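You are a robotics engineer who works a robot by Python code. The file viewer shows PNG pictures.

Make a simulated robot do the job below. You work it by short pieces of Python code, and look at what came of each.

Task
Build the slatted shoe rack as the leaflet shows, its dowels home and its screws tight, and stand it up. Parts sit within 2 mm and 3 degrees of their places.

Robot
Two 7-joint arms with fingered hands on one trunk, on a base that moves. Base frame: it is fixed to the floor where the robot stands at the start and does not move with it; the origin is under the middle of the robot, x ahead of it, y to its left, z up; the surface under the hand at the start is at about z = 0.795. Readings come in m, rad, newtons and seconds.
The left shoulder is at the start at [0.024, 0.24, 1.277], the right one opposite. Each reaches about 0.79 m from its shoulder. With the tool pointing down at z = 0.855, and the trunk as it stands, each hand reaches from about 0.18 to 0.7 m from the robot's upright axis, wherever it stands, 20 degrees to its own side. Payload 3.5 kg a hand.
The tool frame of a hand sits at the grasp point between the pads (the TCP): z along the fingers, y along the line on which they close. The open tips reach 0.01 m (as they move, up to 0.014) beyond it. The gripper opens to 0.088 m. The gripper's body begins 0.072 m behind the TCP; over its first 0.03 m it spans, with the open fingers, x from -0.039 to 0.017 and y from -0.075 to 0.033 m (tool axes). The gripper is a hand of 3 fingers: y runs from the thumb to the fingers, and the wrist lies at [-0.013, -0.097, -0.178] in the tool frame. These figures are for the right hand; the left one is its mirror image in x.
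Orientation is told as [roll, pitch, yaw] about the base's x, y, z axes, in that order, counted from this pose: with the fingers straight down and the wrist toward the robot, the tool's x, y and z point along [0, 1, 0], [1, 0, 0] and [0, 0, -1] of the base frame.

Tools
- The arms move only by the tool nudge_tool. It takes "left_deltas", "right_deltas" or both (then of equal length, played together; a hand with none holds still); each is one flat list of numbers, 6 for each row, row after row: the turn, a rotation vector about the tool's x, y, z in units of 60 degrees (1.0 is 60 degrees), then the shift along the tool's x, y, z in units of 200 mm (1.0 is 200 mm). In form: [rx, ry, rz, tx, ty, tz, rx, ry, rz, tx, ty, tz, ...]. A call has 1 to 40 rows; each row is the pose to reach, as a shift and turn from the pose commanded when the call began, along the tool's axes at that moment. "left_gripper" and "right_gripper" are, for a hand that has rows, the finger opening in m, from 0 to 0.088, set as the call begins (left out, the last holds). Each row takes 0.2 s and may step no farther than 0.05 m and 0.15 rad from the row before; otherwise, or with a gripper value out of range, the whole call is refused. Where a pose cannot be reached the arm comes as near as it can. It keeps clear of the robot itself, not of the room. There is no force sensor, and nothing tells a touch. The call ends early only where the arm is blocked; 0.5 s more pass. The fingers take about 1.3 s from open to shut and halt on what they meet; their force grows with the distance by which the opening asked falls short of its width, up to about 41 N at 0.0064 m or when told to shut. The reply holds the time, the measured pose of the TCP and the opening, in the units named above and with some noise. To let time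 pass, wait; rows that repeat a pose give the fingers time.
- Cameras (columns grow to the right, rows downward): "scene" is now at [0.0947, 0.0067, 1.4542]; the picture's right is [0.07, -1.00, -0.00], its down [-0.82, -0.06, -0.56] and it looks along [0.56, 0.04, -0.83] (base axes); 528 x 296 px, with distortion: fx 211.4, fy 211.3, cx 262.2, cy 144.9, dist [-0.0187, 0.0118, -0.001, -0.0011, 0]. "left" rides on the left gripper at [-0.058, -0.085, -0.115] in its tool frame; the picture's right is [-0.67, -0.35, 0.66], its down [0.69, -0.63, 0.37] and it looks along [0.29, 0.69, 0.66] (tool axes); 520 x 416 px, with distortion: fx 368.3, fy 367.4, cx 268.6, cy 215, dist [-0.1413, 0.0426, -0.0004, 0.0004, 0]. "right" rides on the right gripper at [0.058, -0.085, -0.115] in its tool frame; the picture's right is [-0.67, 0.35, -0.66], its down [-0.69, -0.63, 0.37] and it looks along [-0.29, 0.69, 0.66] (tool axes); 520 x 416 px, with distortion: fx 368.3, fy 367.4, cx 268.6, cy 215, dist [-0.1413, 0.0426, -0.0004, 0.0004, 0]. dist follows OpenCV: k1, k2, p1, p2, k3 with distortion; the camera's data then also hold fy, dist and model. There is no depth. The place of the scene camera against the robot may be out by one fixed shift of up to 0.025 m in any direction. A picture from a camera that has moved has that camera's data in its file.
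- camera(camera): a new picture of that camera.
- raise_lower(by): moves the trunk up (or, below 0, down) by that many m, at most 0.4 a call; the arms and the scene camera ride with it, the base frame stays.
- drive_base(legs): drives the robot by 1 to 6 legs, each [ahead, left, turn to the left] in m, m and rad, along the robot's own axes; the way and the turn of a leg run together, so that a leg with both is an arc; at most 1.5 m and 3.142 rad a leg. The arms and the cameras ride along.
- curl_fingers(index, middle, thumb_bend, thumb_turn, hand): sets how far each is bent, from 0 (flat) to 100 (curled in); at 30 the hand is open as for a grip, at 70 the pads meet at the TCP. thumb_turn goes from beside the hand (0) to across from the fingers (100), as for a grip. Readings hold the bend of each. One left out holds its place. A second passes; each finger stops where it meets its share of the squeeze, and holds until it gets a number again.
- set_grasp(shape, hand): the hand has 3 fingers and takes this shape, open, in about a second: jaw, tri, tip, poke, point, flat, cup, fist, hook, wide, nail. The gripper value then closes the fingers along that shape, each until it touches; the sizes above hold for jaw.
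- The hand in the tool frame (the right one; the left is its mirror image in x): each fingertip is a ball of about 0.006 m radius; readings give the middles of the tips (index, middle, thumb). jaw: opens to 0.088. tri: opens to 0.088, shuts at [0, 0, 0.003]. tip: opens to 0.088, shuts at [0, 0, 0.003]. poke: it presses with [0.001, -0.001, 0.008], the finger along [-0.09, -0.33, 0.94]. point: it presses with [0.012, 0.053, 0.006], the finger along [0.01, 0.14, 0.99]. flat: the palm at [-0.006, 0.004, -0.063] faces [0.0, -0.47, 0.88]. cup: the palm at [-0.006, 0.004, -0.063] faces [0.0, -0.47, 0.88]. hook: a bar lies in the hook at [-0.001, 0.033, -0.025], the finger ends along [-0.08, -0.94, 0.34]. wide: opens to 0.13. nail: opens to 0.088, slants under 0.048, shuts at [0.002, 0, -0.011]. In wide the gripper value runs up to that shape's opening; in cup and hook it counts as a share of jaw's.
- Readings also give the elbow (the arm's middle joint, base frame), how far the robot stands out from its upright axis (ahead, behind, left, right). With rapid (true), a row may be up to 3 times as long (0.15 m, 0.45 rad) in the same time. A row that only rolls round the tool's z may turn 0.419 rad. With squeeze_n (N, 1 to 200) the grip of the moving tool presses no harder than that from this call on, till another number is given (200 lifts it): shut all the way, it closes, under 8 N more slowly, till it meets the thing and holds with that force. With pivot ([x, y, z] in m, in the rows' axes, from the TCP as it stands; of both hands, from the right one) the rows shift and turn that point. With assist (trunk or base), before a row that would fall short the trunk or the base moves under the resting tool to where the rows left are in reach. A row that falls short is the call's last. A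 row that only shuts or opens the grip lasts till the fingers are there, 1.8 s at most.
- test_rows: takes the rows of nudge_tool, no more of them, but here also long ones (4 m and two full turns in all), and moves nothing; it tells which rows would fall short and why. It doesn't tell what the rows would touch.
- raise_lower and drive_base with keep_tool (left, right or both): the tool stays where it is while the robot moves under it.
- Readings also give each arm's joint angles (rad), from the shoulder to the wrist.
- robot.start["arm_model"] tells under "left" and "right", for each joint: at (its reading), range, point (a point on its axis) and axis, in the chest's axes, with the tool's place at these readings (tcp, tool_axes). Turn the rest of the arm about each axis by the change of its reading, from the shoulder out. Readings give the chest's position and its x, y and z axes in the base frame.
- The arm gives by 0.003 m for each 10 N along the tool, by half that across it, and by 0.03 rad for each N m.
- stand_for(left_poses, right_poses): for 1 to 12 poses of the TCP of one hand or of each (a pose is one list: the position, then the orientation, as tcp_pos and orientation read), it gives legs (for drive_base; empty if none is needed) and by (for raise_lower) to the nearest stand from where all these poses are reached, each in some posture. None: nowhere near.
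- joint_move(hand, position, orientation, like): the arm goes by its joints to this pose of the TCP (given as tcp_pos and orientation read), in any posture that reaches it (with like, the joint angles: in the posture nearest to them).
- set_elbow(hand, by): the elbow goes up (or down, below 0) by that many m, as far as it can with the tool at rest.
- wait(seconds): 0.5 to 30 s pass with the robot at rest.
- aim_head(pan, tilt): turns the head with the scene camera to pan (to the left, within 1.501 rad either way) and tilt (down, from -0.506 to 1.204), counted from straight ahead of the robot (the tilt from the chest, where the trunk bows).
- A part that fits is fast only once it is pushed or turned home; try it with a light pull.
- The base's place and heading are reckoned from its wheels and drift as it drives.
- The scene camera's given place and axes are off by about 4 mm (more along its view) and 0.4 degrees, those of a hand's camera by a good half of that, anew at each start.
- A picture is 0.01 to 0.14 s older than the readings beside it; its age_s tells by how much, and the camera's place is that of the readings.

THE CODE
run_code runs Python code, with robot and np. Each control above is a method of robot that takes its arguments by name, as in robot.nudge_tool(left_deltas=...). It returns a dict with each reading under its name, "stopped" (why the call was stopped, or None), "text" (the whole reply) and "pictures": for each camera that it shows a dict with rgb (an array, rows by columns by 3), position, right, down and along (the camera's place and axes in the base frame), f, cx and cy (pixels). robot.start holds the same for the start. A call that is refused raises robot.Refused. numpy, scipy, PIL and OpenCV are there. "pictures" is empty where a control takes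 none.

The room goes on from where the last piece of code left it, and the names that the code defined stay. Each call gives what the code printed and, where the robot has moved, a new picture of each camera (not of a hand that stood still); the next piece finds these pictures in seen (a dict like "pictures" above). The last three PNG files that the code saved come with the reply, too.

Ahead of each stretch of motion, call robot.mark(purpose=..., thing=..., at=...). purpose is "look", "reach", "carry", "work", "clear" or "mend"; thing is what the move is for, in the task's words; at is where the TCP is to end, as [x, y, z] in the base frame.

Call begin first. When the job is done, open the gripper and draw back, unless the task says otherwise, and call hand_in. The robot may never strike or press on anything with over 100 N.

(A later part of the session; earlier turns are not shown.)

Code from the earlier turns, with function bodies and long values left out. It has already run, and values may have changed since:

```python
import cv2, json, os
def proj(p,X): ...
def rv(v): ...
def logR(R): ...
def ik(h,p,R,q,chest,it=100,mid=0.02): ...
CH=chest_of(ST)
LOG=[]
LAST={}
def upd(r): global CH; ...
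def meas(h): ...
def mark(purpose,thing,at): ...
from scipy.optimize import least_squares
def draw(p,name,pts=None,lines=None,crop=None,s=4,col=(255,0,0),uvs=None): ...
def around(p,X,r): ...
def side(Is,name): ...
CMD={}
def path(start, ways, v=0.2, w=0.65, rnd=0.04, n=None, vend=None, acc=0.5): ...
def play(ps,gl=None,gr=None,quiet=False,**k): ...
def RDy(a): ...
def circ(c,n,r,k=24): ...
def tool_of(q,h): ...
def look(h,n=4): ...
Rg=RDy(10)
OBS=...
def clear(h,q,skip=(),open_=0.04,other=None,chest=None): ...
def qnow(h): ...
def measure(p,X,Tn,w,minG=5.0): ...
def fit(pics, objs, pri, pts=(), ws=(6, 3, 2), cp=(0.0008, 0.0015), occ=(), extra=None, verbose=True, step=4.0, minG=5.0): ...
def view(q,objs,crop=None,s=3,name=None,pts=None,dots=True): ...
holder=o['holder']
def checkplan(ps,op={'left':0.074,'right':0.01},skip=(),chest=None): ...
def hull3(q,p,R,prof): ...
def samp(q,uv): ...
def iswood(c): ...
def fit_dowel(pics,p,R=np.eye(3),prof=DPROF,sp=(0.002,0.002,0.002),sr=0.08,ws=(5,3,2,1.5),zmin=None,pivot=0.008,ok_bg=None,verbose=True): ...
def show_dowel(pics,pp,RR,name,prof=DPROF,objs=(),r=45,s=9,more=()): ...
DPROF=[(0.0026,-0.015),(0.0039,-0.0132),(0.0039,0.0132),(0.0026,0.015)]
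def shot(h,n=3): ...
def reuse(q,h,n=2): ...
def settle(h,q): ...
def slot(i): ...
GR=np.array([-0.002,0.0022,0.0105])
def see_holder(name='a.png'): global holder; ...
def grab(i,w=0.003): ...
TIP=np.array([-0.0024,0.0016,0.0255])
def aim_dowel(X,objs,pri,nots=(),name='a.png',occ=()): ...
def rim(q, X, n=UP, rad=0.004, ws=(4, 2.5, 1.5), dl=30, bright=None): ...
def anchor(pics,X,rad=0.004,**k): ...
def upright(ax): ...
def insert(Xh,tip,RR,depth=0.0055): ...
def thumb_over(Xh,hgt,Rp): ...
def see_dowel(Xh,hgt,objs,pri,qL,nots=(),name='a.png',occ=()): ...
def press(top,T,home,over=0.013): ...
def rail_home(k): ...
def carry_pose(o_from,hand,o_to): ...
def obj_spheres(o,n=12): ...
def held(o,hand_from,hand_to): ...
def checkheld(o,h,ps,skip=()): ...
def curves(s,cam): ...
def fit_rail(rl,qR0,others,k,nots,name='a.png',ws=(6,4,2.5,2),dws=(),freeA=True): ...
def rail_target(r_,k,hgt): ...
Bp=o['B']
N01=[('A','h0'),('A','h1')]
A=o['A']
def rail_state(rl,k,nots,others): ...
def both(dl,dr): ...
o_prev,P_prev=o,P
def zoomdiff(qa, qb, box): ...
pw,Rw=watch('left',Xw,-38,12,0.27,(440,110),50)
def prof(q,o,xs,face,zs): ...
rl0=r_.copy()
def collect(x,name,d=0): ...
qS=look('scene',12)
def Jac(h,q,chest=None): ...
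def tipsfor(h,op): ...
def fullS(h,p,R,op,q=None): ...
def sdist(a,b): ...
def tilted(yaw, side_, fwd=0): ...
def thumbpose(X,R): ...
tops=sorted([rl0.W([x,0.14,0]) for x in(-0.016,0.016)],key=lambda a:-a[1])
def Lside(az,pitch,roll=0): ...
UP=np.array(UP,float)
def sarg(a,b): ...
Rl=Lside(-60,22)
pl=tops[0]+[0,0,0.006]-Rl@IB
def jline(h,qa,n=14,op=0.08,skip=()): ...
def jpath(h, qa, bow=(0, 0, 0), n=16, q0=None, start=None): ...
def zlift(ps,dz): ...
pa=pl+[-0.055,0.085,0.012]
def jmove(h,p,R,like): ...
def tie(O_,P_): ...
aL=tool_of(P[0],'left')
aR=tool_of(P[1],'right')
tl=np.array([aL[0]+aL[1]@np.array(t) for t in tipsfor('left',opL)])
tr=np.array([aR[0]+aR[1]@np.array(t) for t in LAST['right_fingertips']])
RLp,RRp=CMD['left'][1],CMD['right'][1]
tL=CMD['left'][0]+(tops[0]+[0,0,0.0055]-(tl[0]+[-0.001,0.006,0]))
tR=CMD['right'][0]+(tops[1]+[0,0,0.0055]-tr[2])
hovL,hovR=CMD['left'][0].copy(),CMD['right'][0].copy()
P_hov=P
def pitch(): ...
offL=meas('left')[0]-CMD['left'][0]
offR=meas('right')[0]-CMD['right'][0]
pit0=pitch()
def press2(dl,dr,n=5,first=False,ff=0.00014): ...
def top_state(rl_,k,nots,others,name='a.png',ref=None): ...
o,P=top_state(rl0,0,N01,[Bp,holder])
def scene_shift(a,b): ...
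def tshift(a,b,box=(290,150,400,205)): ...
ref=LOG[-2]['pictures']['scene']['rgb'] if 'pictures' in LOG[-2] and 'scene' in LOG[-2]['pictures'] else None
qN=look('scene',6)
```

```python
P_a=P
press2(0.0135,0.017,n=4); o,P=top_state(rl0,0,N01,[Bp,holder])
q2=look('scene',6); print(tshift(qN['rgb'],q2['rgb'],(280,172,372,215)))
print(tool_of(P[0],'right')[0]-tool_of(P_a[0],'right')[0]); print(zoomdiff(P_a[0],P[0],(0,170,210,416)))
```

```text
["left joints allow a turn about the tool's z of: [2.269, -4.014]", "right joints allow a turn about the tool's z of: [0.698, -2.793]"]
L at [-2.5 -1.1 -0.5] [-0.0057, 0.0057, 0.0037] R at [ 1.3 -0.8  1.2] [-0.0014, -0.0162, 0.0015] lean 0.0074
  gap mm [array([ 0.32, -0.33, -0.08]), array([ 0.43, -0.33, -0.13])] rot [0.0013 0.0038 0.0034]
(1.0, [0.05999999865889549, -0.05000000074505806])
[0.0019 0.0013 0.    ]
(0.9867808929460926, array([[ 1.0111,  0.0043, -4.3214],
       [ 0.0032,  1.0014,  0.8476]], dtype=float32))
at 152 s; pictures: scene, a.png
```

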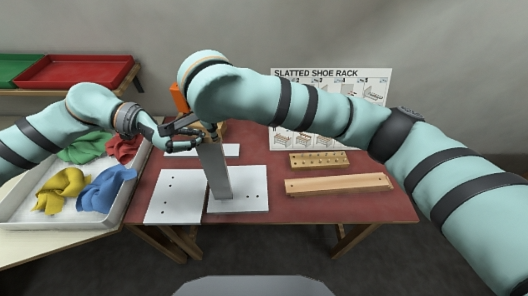

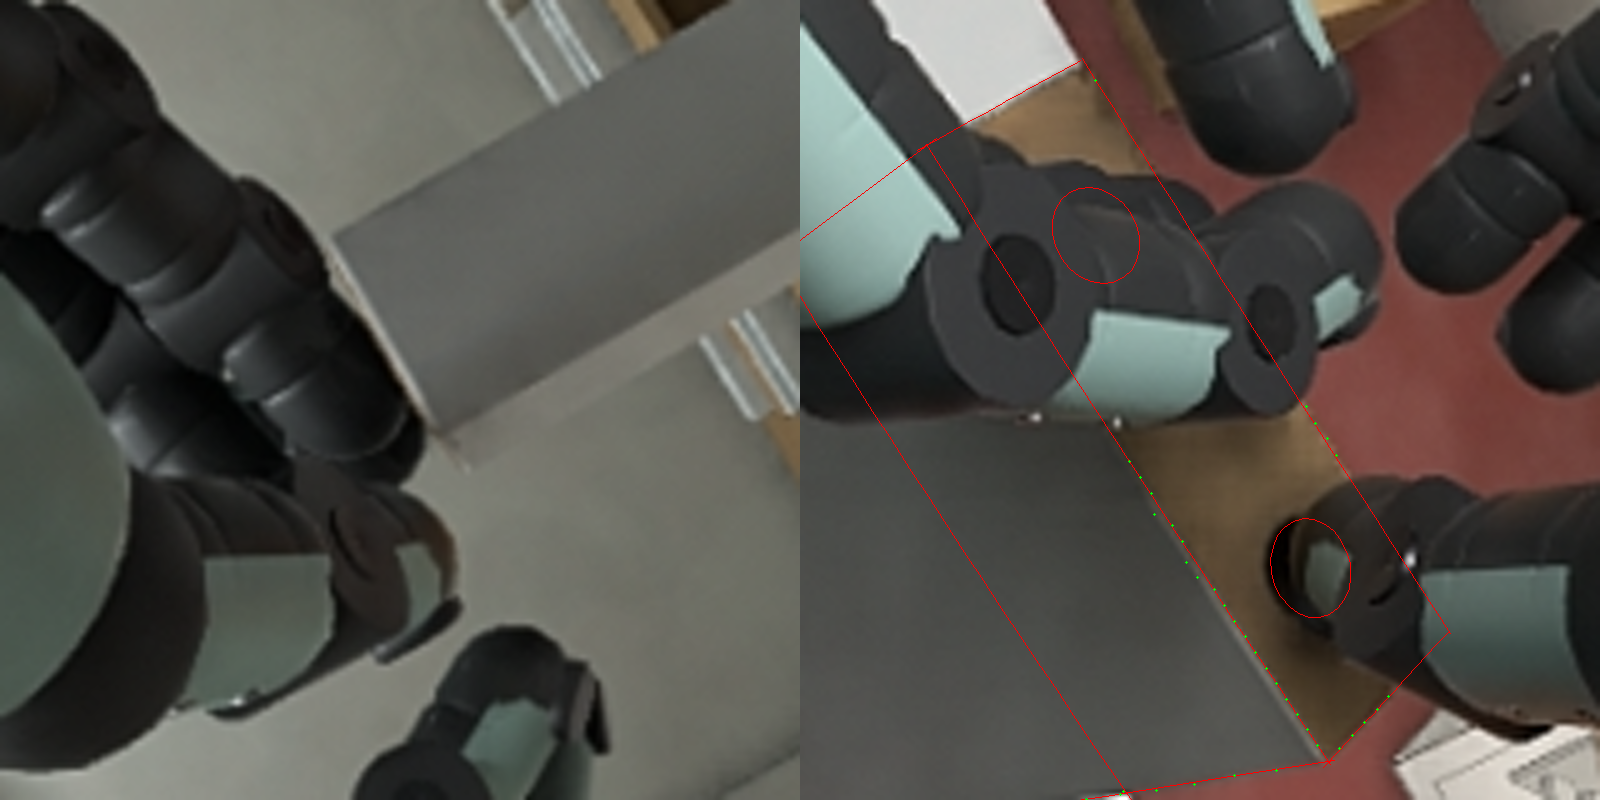

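```python
mark('clear','first rail',hovR)
r=play({'left':path(CMD['left'],[(tL,RLp),(hovL,RLp)],n=4),'right':path(CMD['right'],[(tR,RRp),(hovR,RRp)],n=4)},quiet=True)
o,P=top_state(rl0,0,N01,[Bp,holder])
o_,P_=fit([P_hov[1]],[A,Bp,holder,rl0],{'rail0':[.001,.001,.003,.005,.005,.003,0,0,0]},ws=(5,3,2),minG=3,verbose=False); print('before',(o_['rail0'].hole(0)-A.hole(0))*1e3,(o_['rail0'].hole(1)-A.hole(1))*1e3)
print(tool_of(P[0],'right')[0]-tool_of(P_[0],'right')[0], o['rail0'].W([0,.14,0])-o_['rail0'].W([0,.14,0]))
```

```text
["left joints allow a turn about the tool's z of: [2.269, -3.84]", "right joints allow a turn about the tool's z of: [1.047, -2.618]"]
  gap mm [array([ 0.45, -0.26,  0.35]), array([ 0.53, -0.26,  0.19])] rot [0.0047 0.0039 0.0026]
before [ 0.6078 -0.3387  0.9521] [ 0.7045 -0.335   0.8107]
[0.0002 0.001  0.0007] [-0.     -0.     -0.0006]
at 154 s; pictures: scene, right, left, a.png
```

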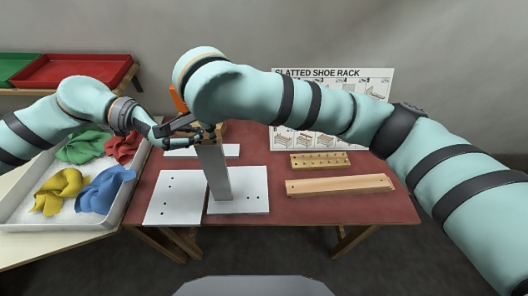

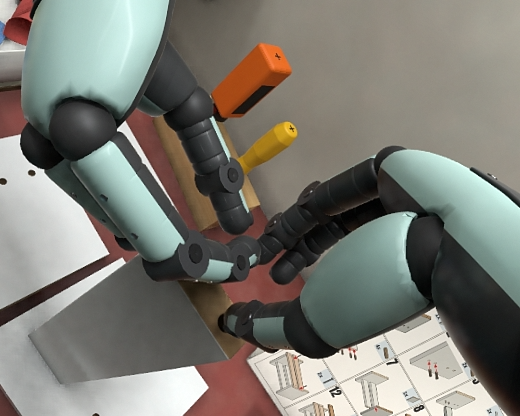

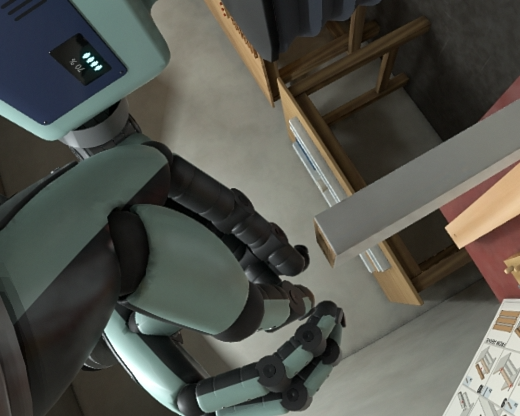

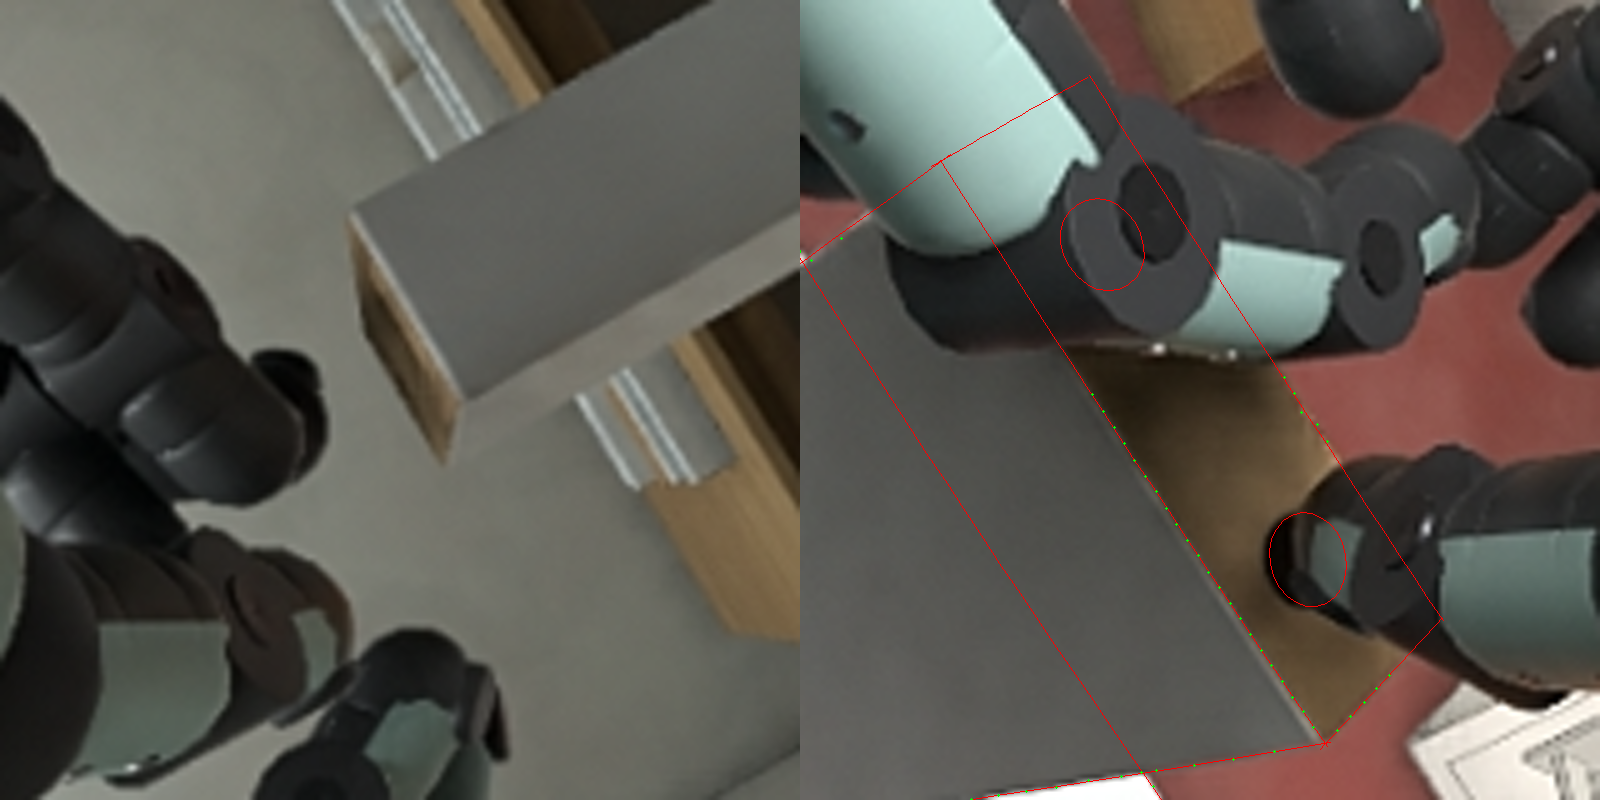

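```python
rl0=o['rail0'].copy(); OBS['rail0']=rl0.box(); settle('right',P[0])
i=1; tg=slot(i)-Rg@GR+[0,0,0.022]; mark('reach','dowel',tg-[0,0,0.022])
pR=path(CMD['right'],[(np.array([0.51,0.29,1.115]),RDy(18)),(tg+[-0.01,0.02,0.06],Rg),(tg,Rg)],v=0.22,rnd=0.05)
pLw=path(CMD['left'],[(pl+[-0.015,0.03,0.016],Rl),(pa,Rl)],n=7); pLw+=[pLw[-1]]*(len(pR)-7)
ps={'left':pLw,'right':pR}; checkplan(ps,op={'left':0.02,'right':0.016})
play(ps,gl=0.07)
q=see_holder()
```

```text
right true-cmd mm [0.6 0.7 0.9] mrad [ 3.7 -8.9  4.7]
left ik err 0.0001 max dq [0.09 0.07 0.05 0.03 0.04 0.03 0.07] end [ 0.32  1.33 -0.4   1.98 -0.96  1.37 -0.04] [(10, 'ra'), (13, 'ra'), (24, 'ra'), (46, 'ra'), (65, 'ra'), (76, 'ra'), (80, 'ra'), (80, 'ra'), (80, 'ra'), (80, 'ra'), (80, 'ra'), (80, 'ra')]
right ik err 0.0002 max dq [0.1  0.1  0.03 0.11 0.11 0.14 0.11] end [ 0.68  0.67 -0.95  1.48  0.75 -1.07  1.11] [(9, 'ra'), (19, 'ra'), (47, 'ra'), (78, 'ra'), (91, 'ra'), (87, 'ra'), (98, 'ra'), (109, 'ho'), (76, 'ho'), (40, 'ho'), (16, 'ho'), (8, 'ho')]
every row is in reach
left n 12 at [0.4348 0.4795 1.1176] err mm [1.7 1.  1.1] rot [-0.003  0.003  0.002] grip 0.0718 q [ 0.32  1.34 -0.39  1.98 -0.95  1.38 -0.04]
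right n 12 at [0.6086 0.1066 0.8538] err mm [ 3.   3.  -0.2] rot [-0.    -0.01   0.002] grip 0.0197 q [ 0.69  0.66 -0.96  1.48  0.74 -1.07  1.12]
["left joints allow a turn about the tool's z of: [1.745, -2.618]", "right joints allow a turn about the tool's z of: [1.92, -0.524]"]
n 84 rms px 0.28
  holder p [0.6246 0.0437 0.808 ] z-axis [0. 0. 1.] x-axis [0.998  0.0626 0.    ] dim [ 60.1 209.9  27. ] | d [-2.2  0.6  0.   0.   0.   1.9] sd [0.3 1.  0.  0.  0.  2.4 0.  0.  0. ]
  cam right [-1.2  0.8  1.  -0.5 -1.9  0.6]
right true-cmd mm [ 1.3  2.6 -2.4] mrad [ 0.  -9.7  3.7]
at 157 s; pictures: scene, right, left, a.png
```

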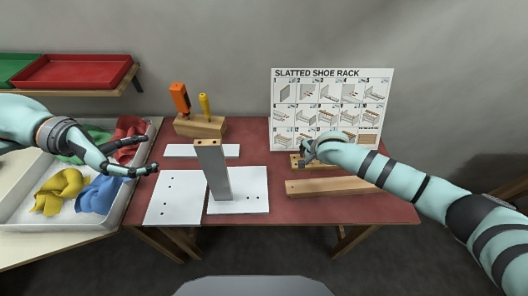

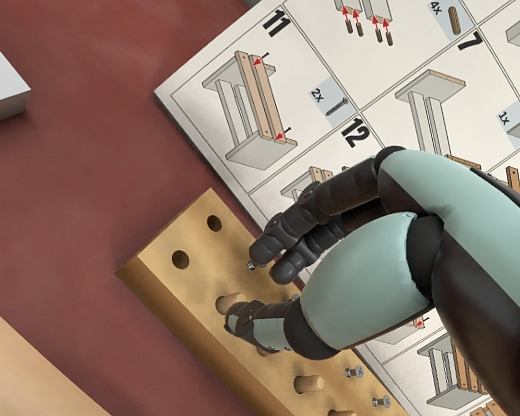

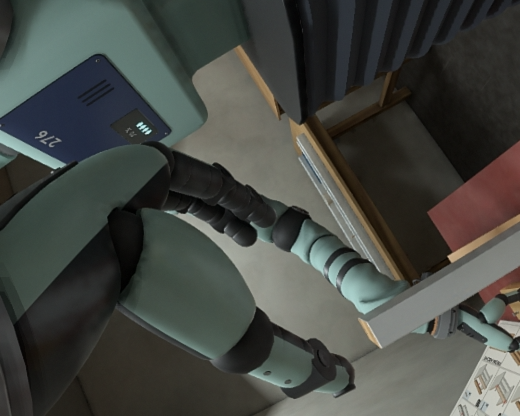

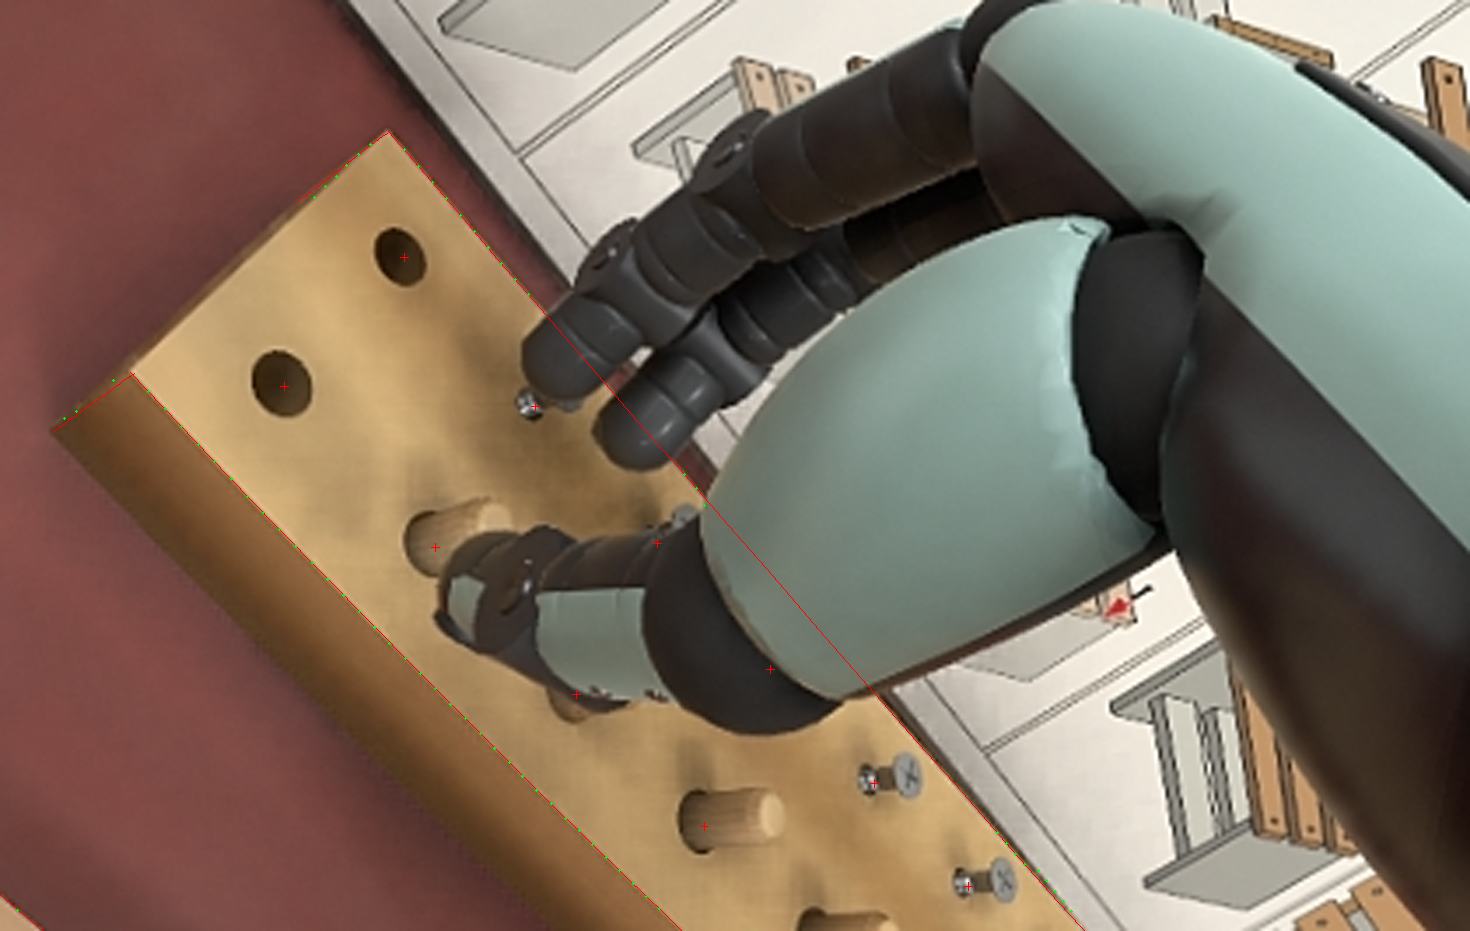

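```python
grab(1)
mark('look','holes in the first side',pw)
qw=np.array([-0.02,0.99,-1.01,2.0,-1.36,-0.74,1.74])
pw2=pw+[-0.004,0.008,0]
qw,e=ik('left',pw2,Rw,qw,CH,60); 
cl=[clear('left',qnow('left')+t*(qw-qnow('left')),open_=0.07) for t in np.linspace(0,1,12)]; print(cl)
assert min(c[0] for c in cl)>0.02
jmove('left',pw2,Rw,qw)
qL=shot('left',6); qL['not']=set(N01); qL['cp']=(0.003,0.005)
o,P=fit([qL],[A,Bp,holder,rl0],{},ws=(10,6,3,2),minG=3); settle('left',P[0]); qLw=P[0]
q=P[0]; zs=np.arange(0.006,-0.0061,-0.0005)
for xs in (np.linspace(-0.025,-0.012,8),np.linspace(-0.008,0.008,8),np.linspace(0.012,0.025,8)):
    out=[]
    for z in zs:
        X=np.array([rl0.W([x,-0.14,0.009]) for x in xs]); X[:,2]=A.p[2]+0.009+z; out.append(samp(q,proj(q,X)).mean())
    print(np.round(out).astype(int))
cr=around(P[0],A.W([-0.036,0.046,0.009]),60)
side([draw(P[0],None,crop=cr,s=7),view(P[0],o,crop=cr,s=7)],'b.png')
```

```text
["right joints allow a turn about the tool's z of: [1.92, -0.524]"]
right n 1 at [0.6044 0.1058 0.8343] err mm [1.  1.5 2.3] rot [-0.    -0.01   0.002] grip 0.0049 q [ 0.67  0.64 -0.96  1.43  0.69 -1.01  1.11]
["right joints allow a turn about the tool's z of: [1.92, -0.524]"]
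[[0.0045, 0.0052, 0.0031], [-0.0088, 0.0069, 0.0031], [-0.0005, -0.0076, 0.0022]]
[(0.089, 'rail0'), (0.061, 'rail0'), (0.047, 'rail0'), (0.039, 'rail0'), (0.037, 'rail0'), (0.038, 'rail0'), (0.035, 'rail0'), (0.034, 'rail0'), (0.035, 'rail0'), (0.037, 'rail0'), (0.042, 'rail0'), (0.042, 'B')]
left at [0.4206 0.4744 0.8861] err mm [-0.  -1.3  0.7] [0.002 0.004 0.001] [-0.05  1.   -0.97  2.   -1.4  -0.72  1.75]
n 442 rms px 0.30
  cam left [ 1.8 -2.5  0.8 -3.8 -2.8  2. ]
left true-cmd mm [-2.1 -4.2 -1.2] mrad [5.3 2.5 5.9]
[ 90  88  86  85  84  82  80  78  74  69  68  78  96 117 143 162 174 183 191 196 199 202 205 207 208]
[ 91  89  87  86  85  83  81  79  75  71  70  81 100 123 144 159 167 173 178 181 185 188 192 193 194]
[ 94  92  91  91  90  88  87  85  81  77  77  91 108 128 151 169 178 185 190 194 197 198 199 199 199]
at 164 s; pictures: scene, right, left, b.png
```

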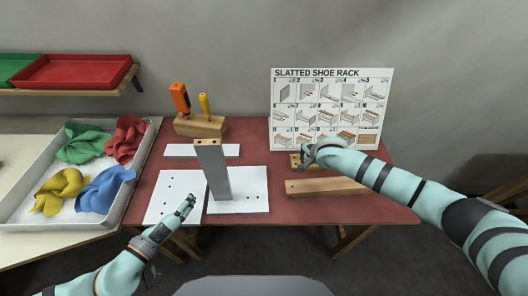

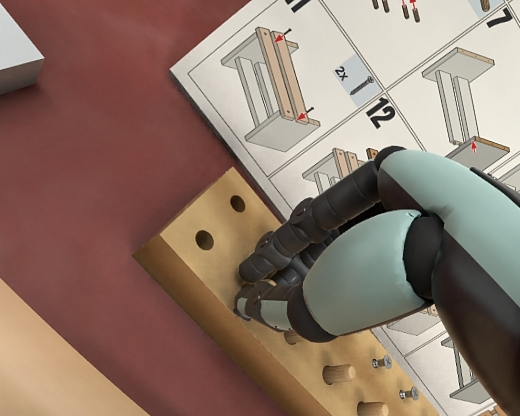

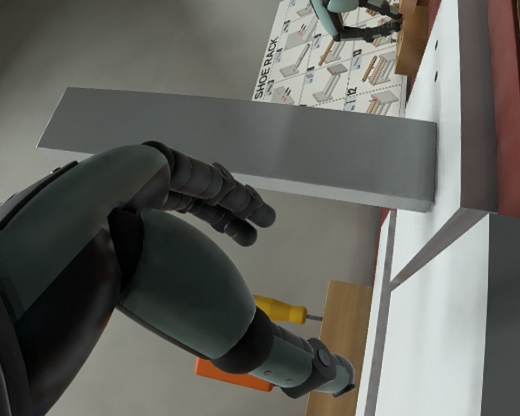

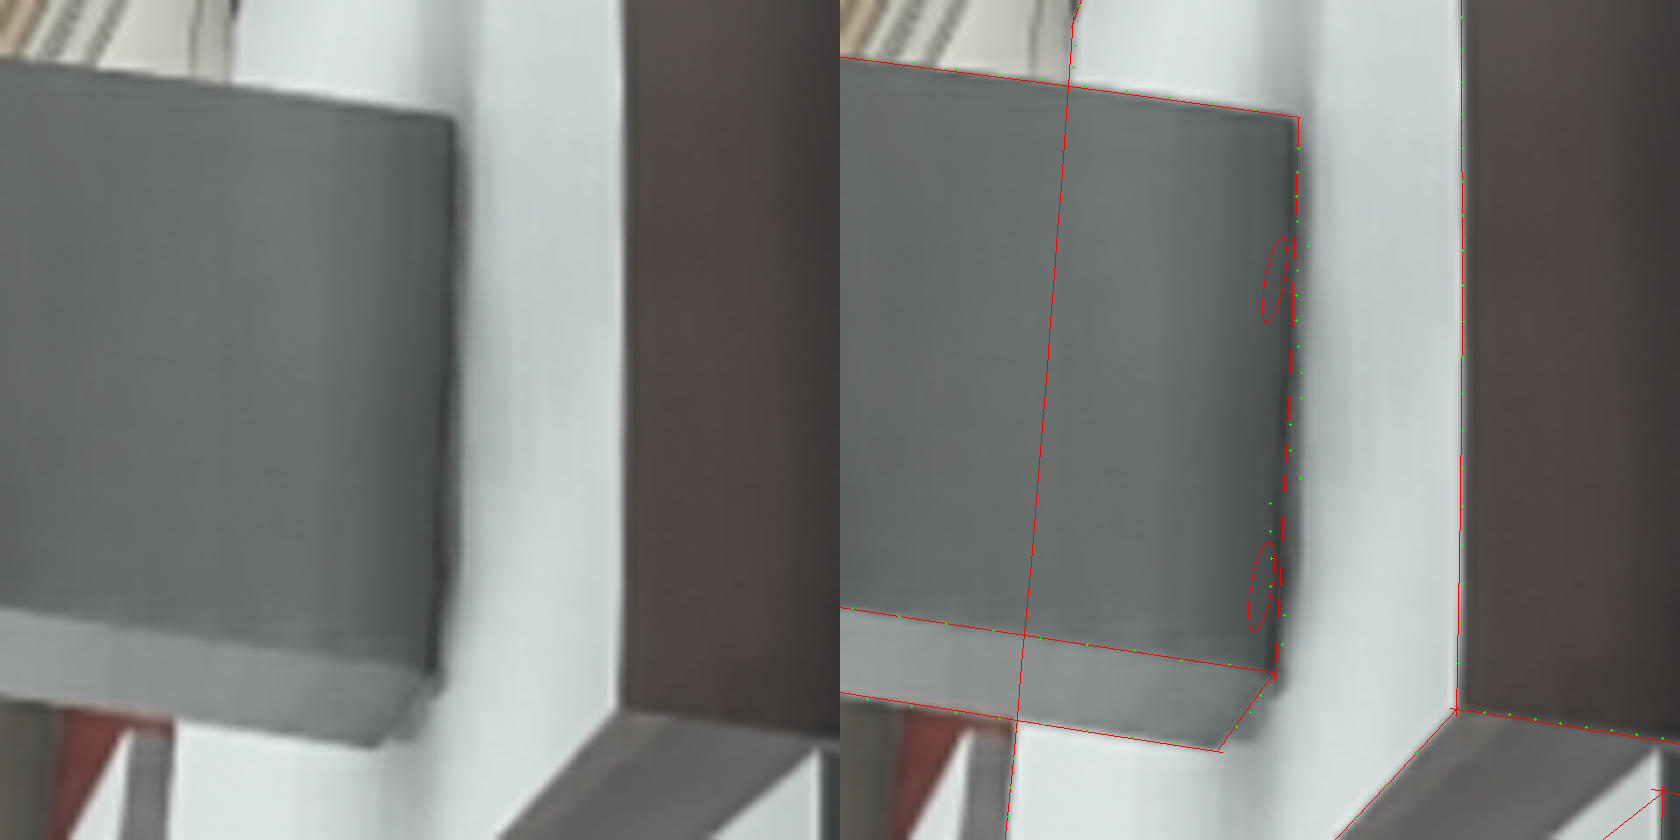

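```python
def carry_dowel(X,Rh,via=(),hov=0.006,v=0.2):
    p0,R0=CMD['right']; tg=X-Rh@TIP+[0,0,hov]; mark('carry','dowel',tg-[0,0,hov+0.004])
    ps=[(p0+[0,0,d],R0) for d in(0.003,0.009,0.017,0.026)]
    ps+=path((p0+[0,0,0.026],R0),[(p0+[0,0,0.055],R0)]+list(via)+[(tg+[0,0,0.03],Rh),(tg,Rh)],v=v,rnd=0.03,acc=0.4)
    return {'right':ps}
Rh=RDy(10); ps=carry_dowel(A.hole(2),Rh); checkplan(ps,op={'left':0.07,'right':0.004})
play(ps)
N0=set(N01)
Xh,tip,RR,o,P=aim_dowel(lambda o:o['A'].hole(2),[A,Bp,rl0],{},nots=N0)
```

```text
right ik err 0.0002 max dq [0.02 0.08 0.04 0.06 0.05 0.09 0.09] end [ 0.61  0.25 -1.12  1.63  0.51 -1.58  1.62] [(-11, 'ho'), (-5, 'ho'), (3, 'ho'), (12, 'ho'), (21, 'ho'), (39, 'ho'), (39, 'ho'), (37, 'sl'), (35, 'sl'), (46, 'sl'), (54, 'A'), (32, 'ra'), (26, 'ra'), (22, 'A')]
every row is in reach
right n 14 at [0.4825 0.3018 0.8455] err mm [1.4 2.  1.7] rot [-0.002 -0.011  0.002] grip 0.0002 q [ 0.61  0.24 -1.12  1.63  0.49 -1.58  1.62]
["right joints allow a turn about the tool's z of: [0.698, -1.047]"]
n 512 rms px 0.32
  cam right [ 0.8  0.8 -0.3  1.7 -2.9  1.4]
  cam left [ 0.7 -2.8 -0.8  0.2 -3.4  0.5]
hole [0.4834 0.2977 0.812 ] moved [ 0.4  0.1 -0.4] [0.0002, 0.0002] [np.int64(29), np.int64(10)]
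right true-cmd mm [ 0.  -0.8  0.1] mrad [  2.5 -10.4   4.6]
dowel n [31, 16] rms 0.17 sd [ 0.4  0.3  0.5 14.5 11.2]
to hole mm [ 1.58  0.6  -5.31] axis [-0.0187 -0.0247  0.9995] tip in tool [-0.002   0.0001  0.0267]
at 167 s; pictures: scene, right, a.png
```

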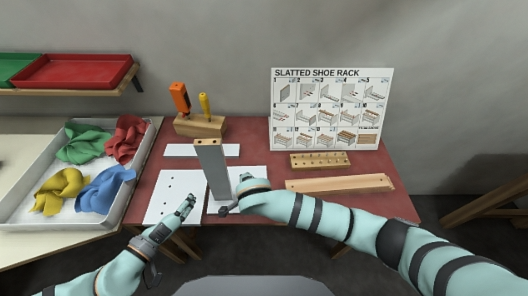

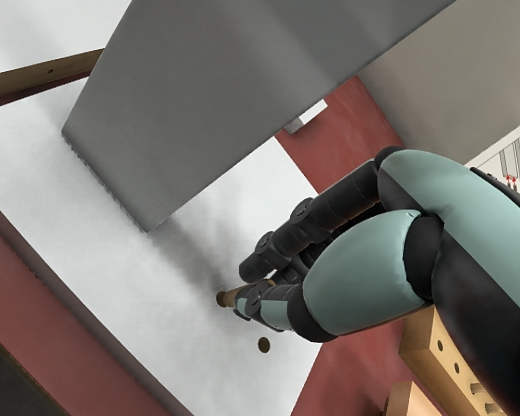

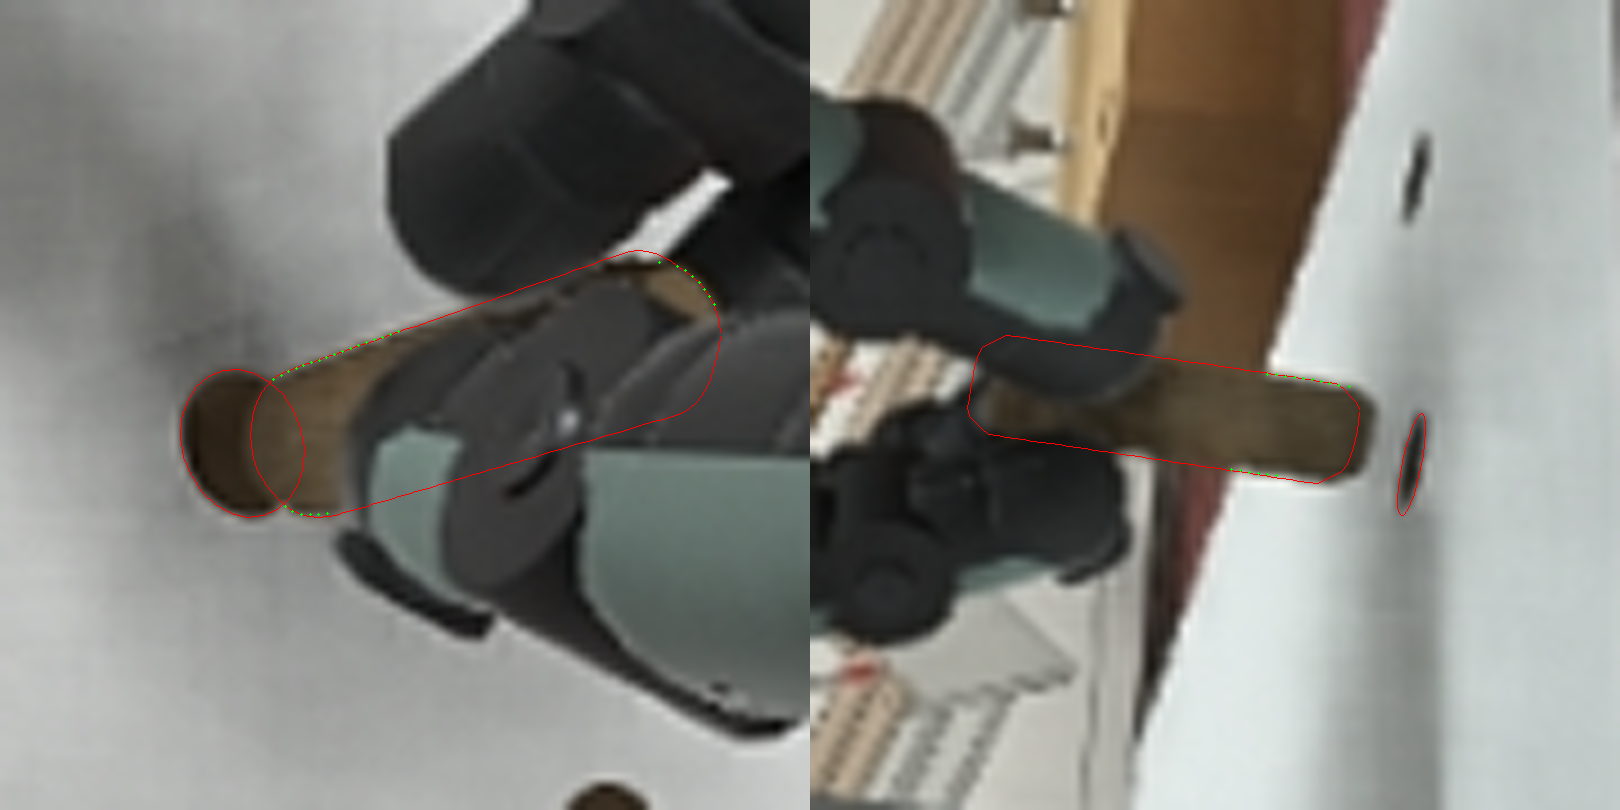

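```python
for q in P:
    X=np.array([tip+RR[:,2]*z for z in(0.0,0.002,0.005,0.01)]); print(samp(q,proj(q,X)).round(0).tolist())
_iswood=iswood
def iswood(c):
    c=np.asarray(c,float); r,g,b=c[...,0],c[...,1],c[...,2]
    return _iswood(c)|((r>b*1.18)&(r>=g*1.02)&(r<g*1.5)&(g>b*1.05)&(r>40))
a=tool_of(P[0],'right')
pp,RR=fit_dowel(P,tip+RR[:,2]*0.0138,RR,prof=DPROF); tip=pp-RR[:,2]*0.015
print('to hole mm',((Xh-tip)*1e3).round(2),'axis',RR[:,2],'tip in tool',a[1].T@(tip-a[0]))
show_dowel(P,pp,RR,'a.png',prof=DPROF,more=[circ(Xh,UP,0.004)])
```

```text
[[85.0, 73.0, 55.0], [91.0, 78.0, 59.0], [68.0, 63.0, 55.0], [53.0, 54.0, 53.0]]
[[63.0, 56.0, 42.0], [72.0, 64.0, 47.0], [73.0, 64.0, 47.0], [86.0, 75.0, 55.0]]
dowel n [67, 43] rms 0.40 sd [0.2 0.1 0.1 8.7 8. ]
to hole mm [ 4.56 -1.86 -4.53] axis [ 0.139  -0.1568  0.9778] tip in tool [ 0.001  -0.0024  0.0275]
at 167 s; pictures: a.png
```

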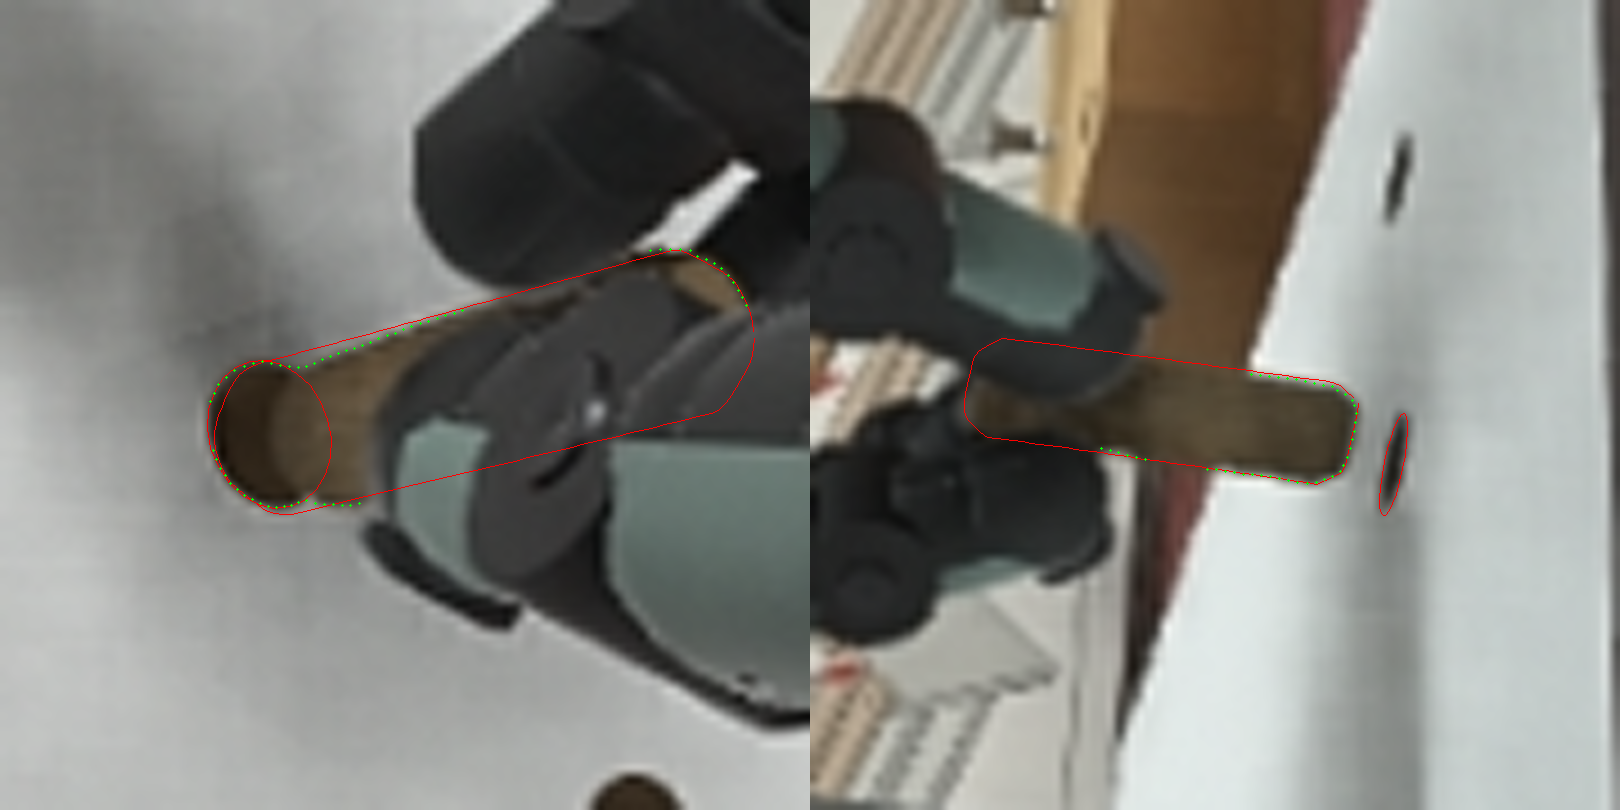

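```python
def fit_dowel(pics,p,R=np.eye(3),prof=DPROF,sp=(0.002,0.002,0.002),sr=0.05,ws=(4,3,2,1.5),zmin=None,pivot=0.008,hole=None,verbose=True,wood=None):
    wood=wood or iswood
    p0=np.array(p); x=np.zeros(5); pv=p0+R@[0,0,pivot]; sg=np.r_[sp,sr,sr]
    def un(x):
        Q=rv([x[3],x[4],0]); return pv+x[:3]+Q@(p0-pv),Q@R
    for w in ws:
        pp,RR=un(x); M=[]
        for q in pics:
            Xl,Tl=hull3(q,pp,RR,prof); X=pp+Xl@RR.T; m,nr,good,G=measure(q,X,Tl@RR.T,w,4)
            nr=nr*np.sign(((proj(q,X)-proj(q,pp+np.c_[0*Xl[:,:2],Xl[:,2]*.8]@RR.T))*nr).sum(1))[:,None]
            ci=samp(q,m-2*nr); co=samp(q,m+2*nr); lum=co.mean(1); li=ci.mean(1)
            bgok=(~wood(co))&((lum>li+25)|((Xl[:,2]>prof[-2][1]-0.0005)&(lum<li-25)))
            if hole is not None:
                Cc=proj(q,circ(hole,UP,0.004,60)).astype(np.float32)
                d=np.array([cv2.pointPolygonTest(Cc,(float(a),float(b)),True) for a,b in m])
                bgok=(bgok&(d<-1.8))|((d>1.8)&(lum<li-12))
            ok=good&wood(ci)&bgok
            if zmin is not None: ok&=X[:,2]>zmin
            M.append((q,Xl[ok],m[ok],nr[ok])); q['uvs']=m[ok]
        def f(x):
            pp,RR=un(x); r=np.concatenate([((proj(q,pp+Xl@RR.T)-m)*nr).sum(1)/0.5 for q,Xl,m,nr in M]); c=max(1,w/2)
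            return np.r_[np.sign(r)*c*np.sqrt(np.log1p((r/c)**2)),x/sg]
        s=least_squares(f,x,x_scale=sg); x=s.x
    pp,RR=un(x); sd=np.sqrt(np.diag(np.linalg.inv(s.jac.T@s.jac)))
    if verbose: print('dowel n',[len(m[1]) for m in M],'rms %.2f'%(0.5*np.sqrt(np.mean(s.fun**2))),'sd',(sd*1e3).round(1))
    return pp,RR
def aim_dowel(X,objs,pri,nots=(),name='a.png',occ=(),anch=True):
    qs=[shot('right',3),shot('left',3)]
    for q in qs: q['not']=set(nots)
    o,P=fit(qs,objs,pri,ws=(8,5,3,2),cp=(0.0015,0.003),step=6,occ=occ)
    Xh,P=anchor(P,X(o)) if anch else (X(o),P); a=settle('right',P[0])
    pp,RR=fit_dowel(P,a[0]+a[1]@(TIP+[0,-0.0007,0.001]-[0,0,0.015]),prof=DPROF,hole=Xh); tip=pp-RR[:,2]*0.015
    print('to hole mm',((Xh-tip)*1e3).round(2),'axis',RR[:,2],'tip in tool',a[1].T@(tip-a[0]))
    show_dowel(P,pp,RR,name,prof=DPROF,more=[circ(Xh,UP,0.004)]); return Xh,tip,RR,o,P
pp,RR=fit_dowel(P,a[0]+a[1]@(TIP+[0,-0.0007,0.001]-[0,0,0.015]),prof=DPROF,hole=Xh); tip=pp-RR[:,2]*0.015
print('to hole mm',((Xh-tip)*1e3).round(2),'axis',RR[:,2],'tip in tool',a[1].T@(tip-a[0]))
show_dowel(P,pp,RR,'a.png',prof=DPROF,more=[circ(Xh,UP,0.004)])
```

```text
dowel n [49, 43] rms 0.25 sd [0.1 0.1 0.1 7.  5.9]
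to hole mm [ 1.31  0.7  -4.17] axis [ 0.0097 -0.0486  0.9988] tip in tool [-0.0021  0.0004  0.0278]
at 167 s; pictures: a.png
```

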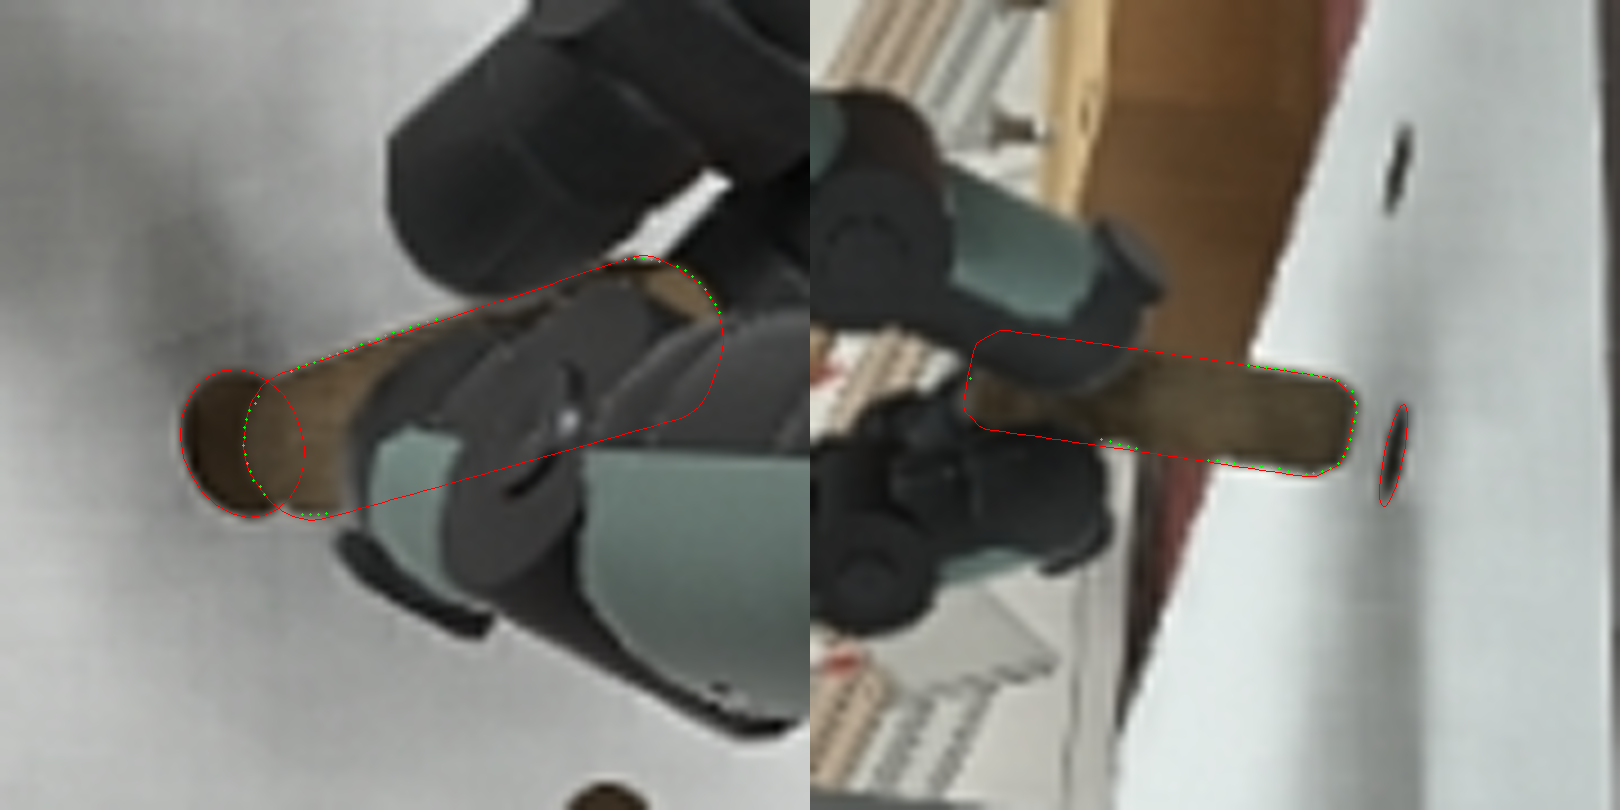

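```python
qLw=P[1]
insert(Xh,tip,RR)
def check_in(Xh,objs,nots,qLw,name='a.png',occ=()):
    qs=[shot('right',2),reuse(qLw,'left')]
    for q in qs: q['not']=set(nots)
    qs[1]['cp']=(0.0005,0.001)
    o,P=fit(qs,objs,{},ws=(6,3,2),cp=(0.0015,0.003),step=6,verbose=False,occ=occ)
    pp,RR=fit_dowel(P,Xh+[0,0,0.012],prof=DPROF,zmin=Xh[2]+0.002,sp=(0.001,0.001,0.002)); tip=pp-RR[:,2]*0.015
    print('tip mm',((tip-Xh)*1e3).round(1),RR[:,2]); show_dowel(P,pp,RR,name,prof=DPROF,more=[circ(Xh,UP,0.004)])
check_in(A.hole(2),[A,Bp,rl0],N0,qLw)
```

```text
right n 9 at [0.4834 0.3037 0.8369] err mm [1.2 2.7 2.7] rot [-0.002 -0.012  0.002] grip 0.0002 q [ 0.62  0.22 -1.15  1.58  0.48 -1.6   1.63]
["right joints allow a turn about the tool's z of: [0.698, -1.222]"]
code47:17: RuntimeWarning: invalid value encountered in cast
  u=np.clip(uv[:,0].round().astype(int),0,hc.shape[1]-1); v=np.clip(uv[:,1].round().astype(int),0,hc.shape[0]-1)
dowel n [31, 37] rms 0.23 sd [ 0.2  0.1  0.2 12.1 15.8]
tip mm [ 1.9 -0.1 -0.5] [-0.0508 -0.0532  0.9973]
at 170 s; pictures: scene, right, a.png
```

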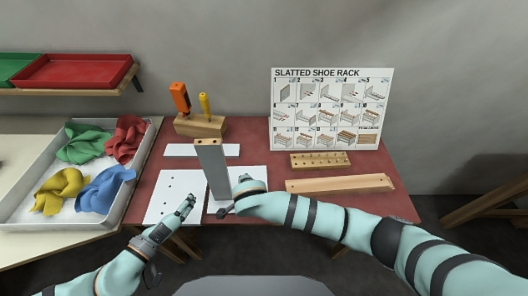

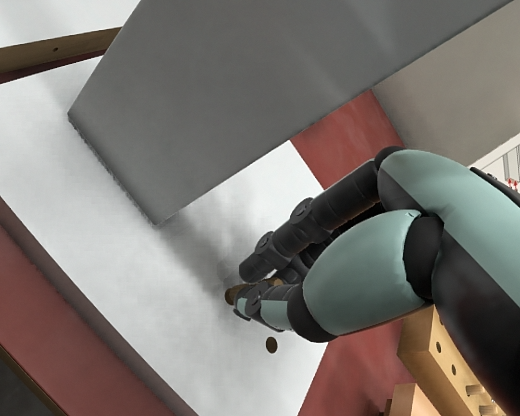

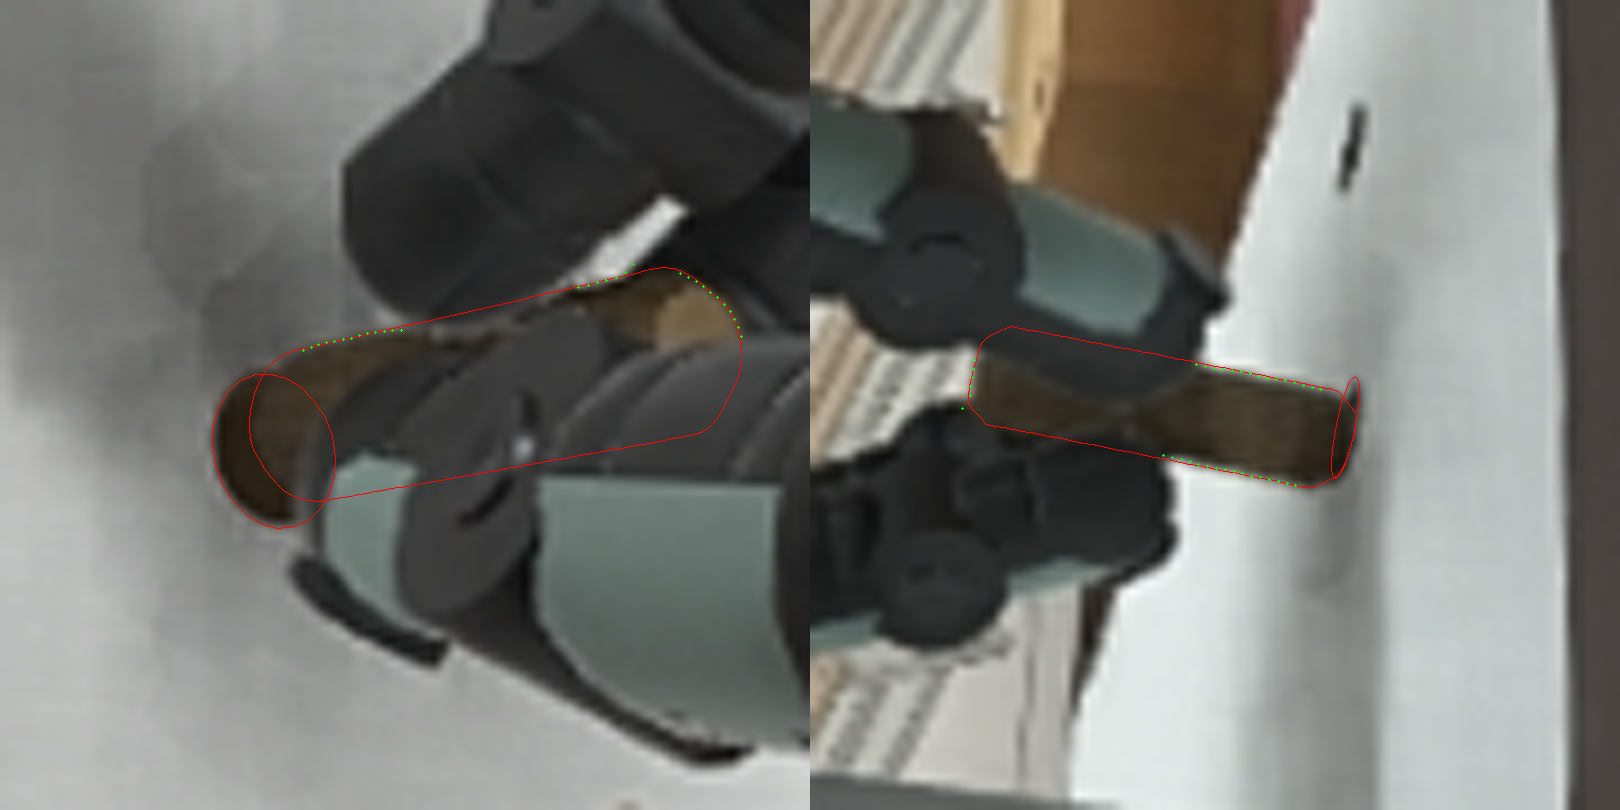

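```python
c0=CMD['right'][0].copy()
qs=[shot('right',4),reuse(qLw,'left',4)]
for q in qs: q['not']=set(N0)
o,P=fit(qs,[A,Bp,rl0],{},ws=(6,3,2),cp=(0.0015,0.003),step=5)
a=tool_of(P[0],'right'); print('hand true-cmd',((a[0]-c0)*1e3).round(2),logR(a[1]@CMD['right'][1].T))
X=A.hole(2)
pp,RR=fit_dowel(P,X+[0.001,0,0.015],prof=DPROF,hole=X,zmin=X[2]+0.0008,sp=(0.002,0.002,0.002)); tip=pp-RR[:,2]*0.015
print('tip mm',((tip-X)*1e3).round(2),RR[:,2],'in tool',a[1].T@(tip-a[0]))
Is=[draw(q,None,crop=around(q,X+[0,0,0.003],22),s=18) for q in P]; side(Is,'b.png'); show_dowel(P,pp,RR,'a.png',prof=DPROF,more=[circ(X,UP,0.004)])
```

```text
n 562 rms px 0.37
  cam right [ 1.   1.  -0.3 -2.  -5.7  7.3]
  cam left [ 0.   0.2 -0.2 -1.  -0.4  0.3]
hand true-cmd [-0.17 -1.2   1.73] [ 0.0045 -0.0092 -0.    ]
dowel n [38, 40] rms 0.20 sd [0.2 0.1 0.2 7.3 7.5]
tip mm [ 2.38 -0.43 -0.62] [-0.063  -0.0459  0.997 ] in tool [-0.002   0.0027  0.0243]
at 170 s; pictures: b.png, a.png
```

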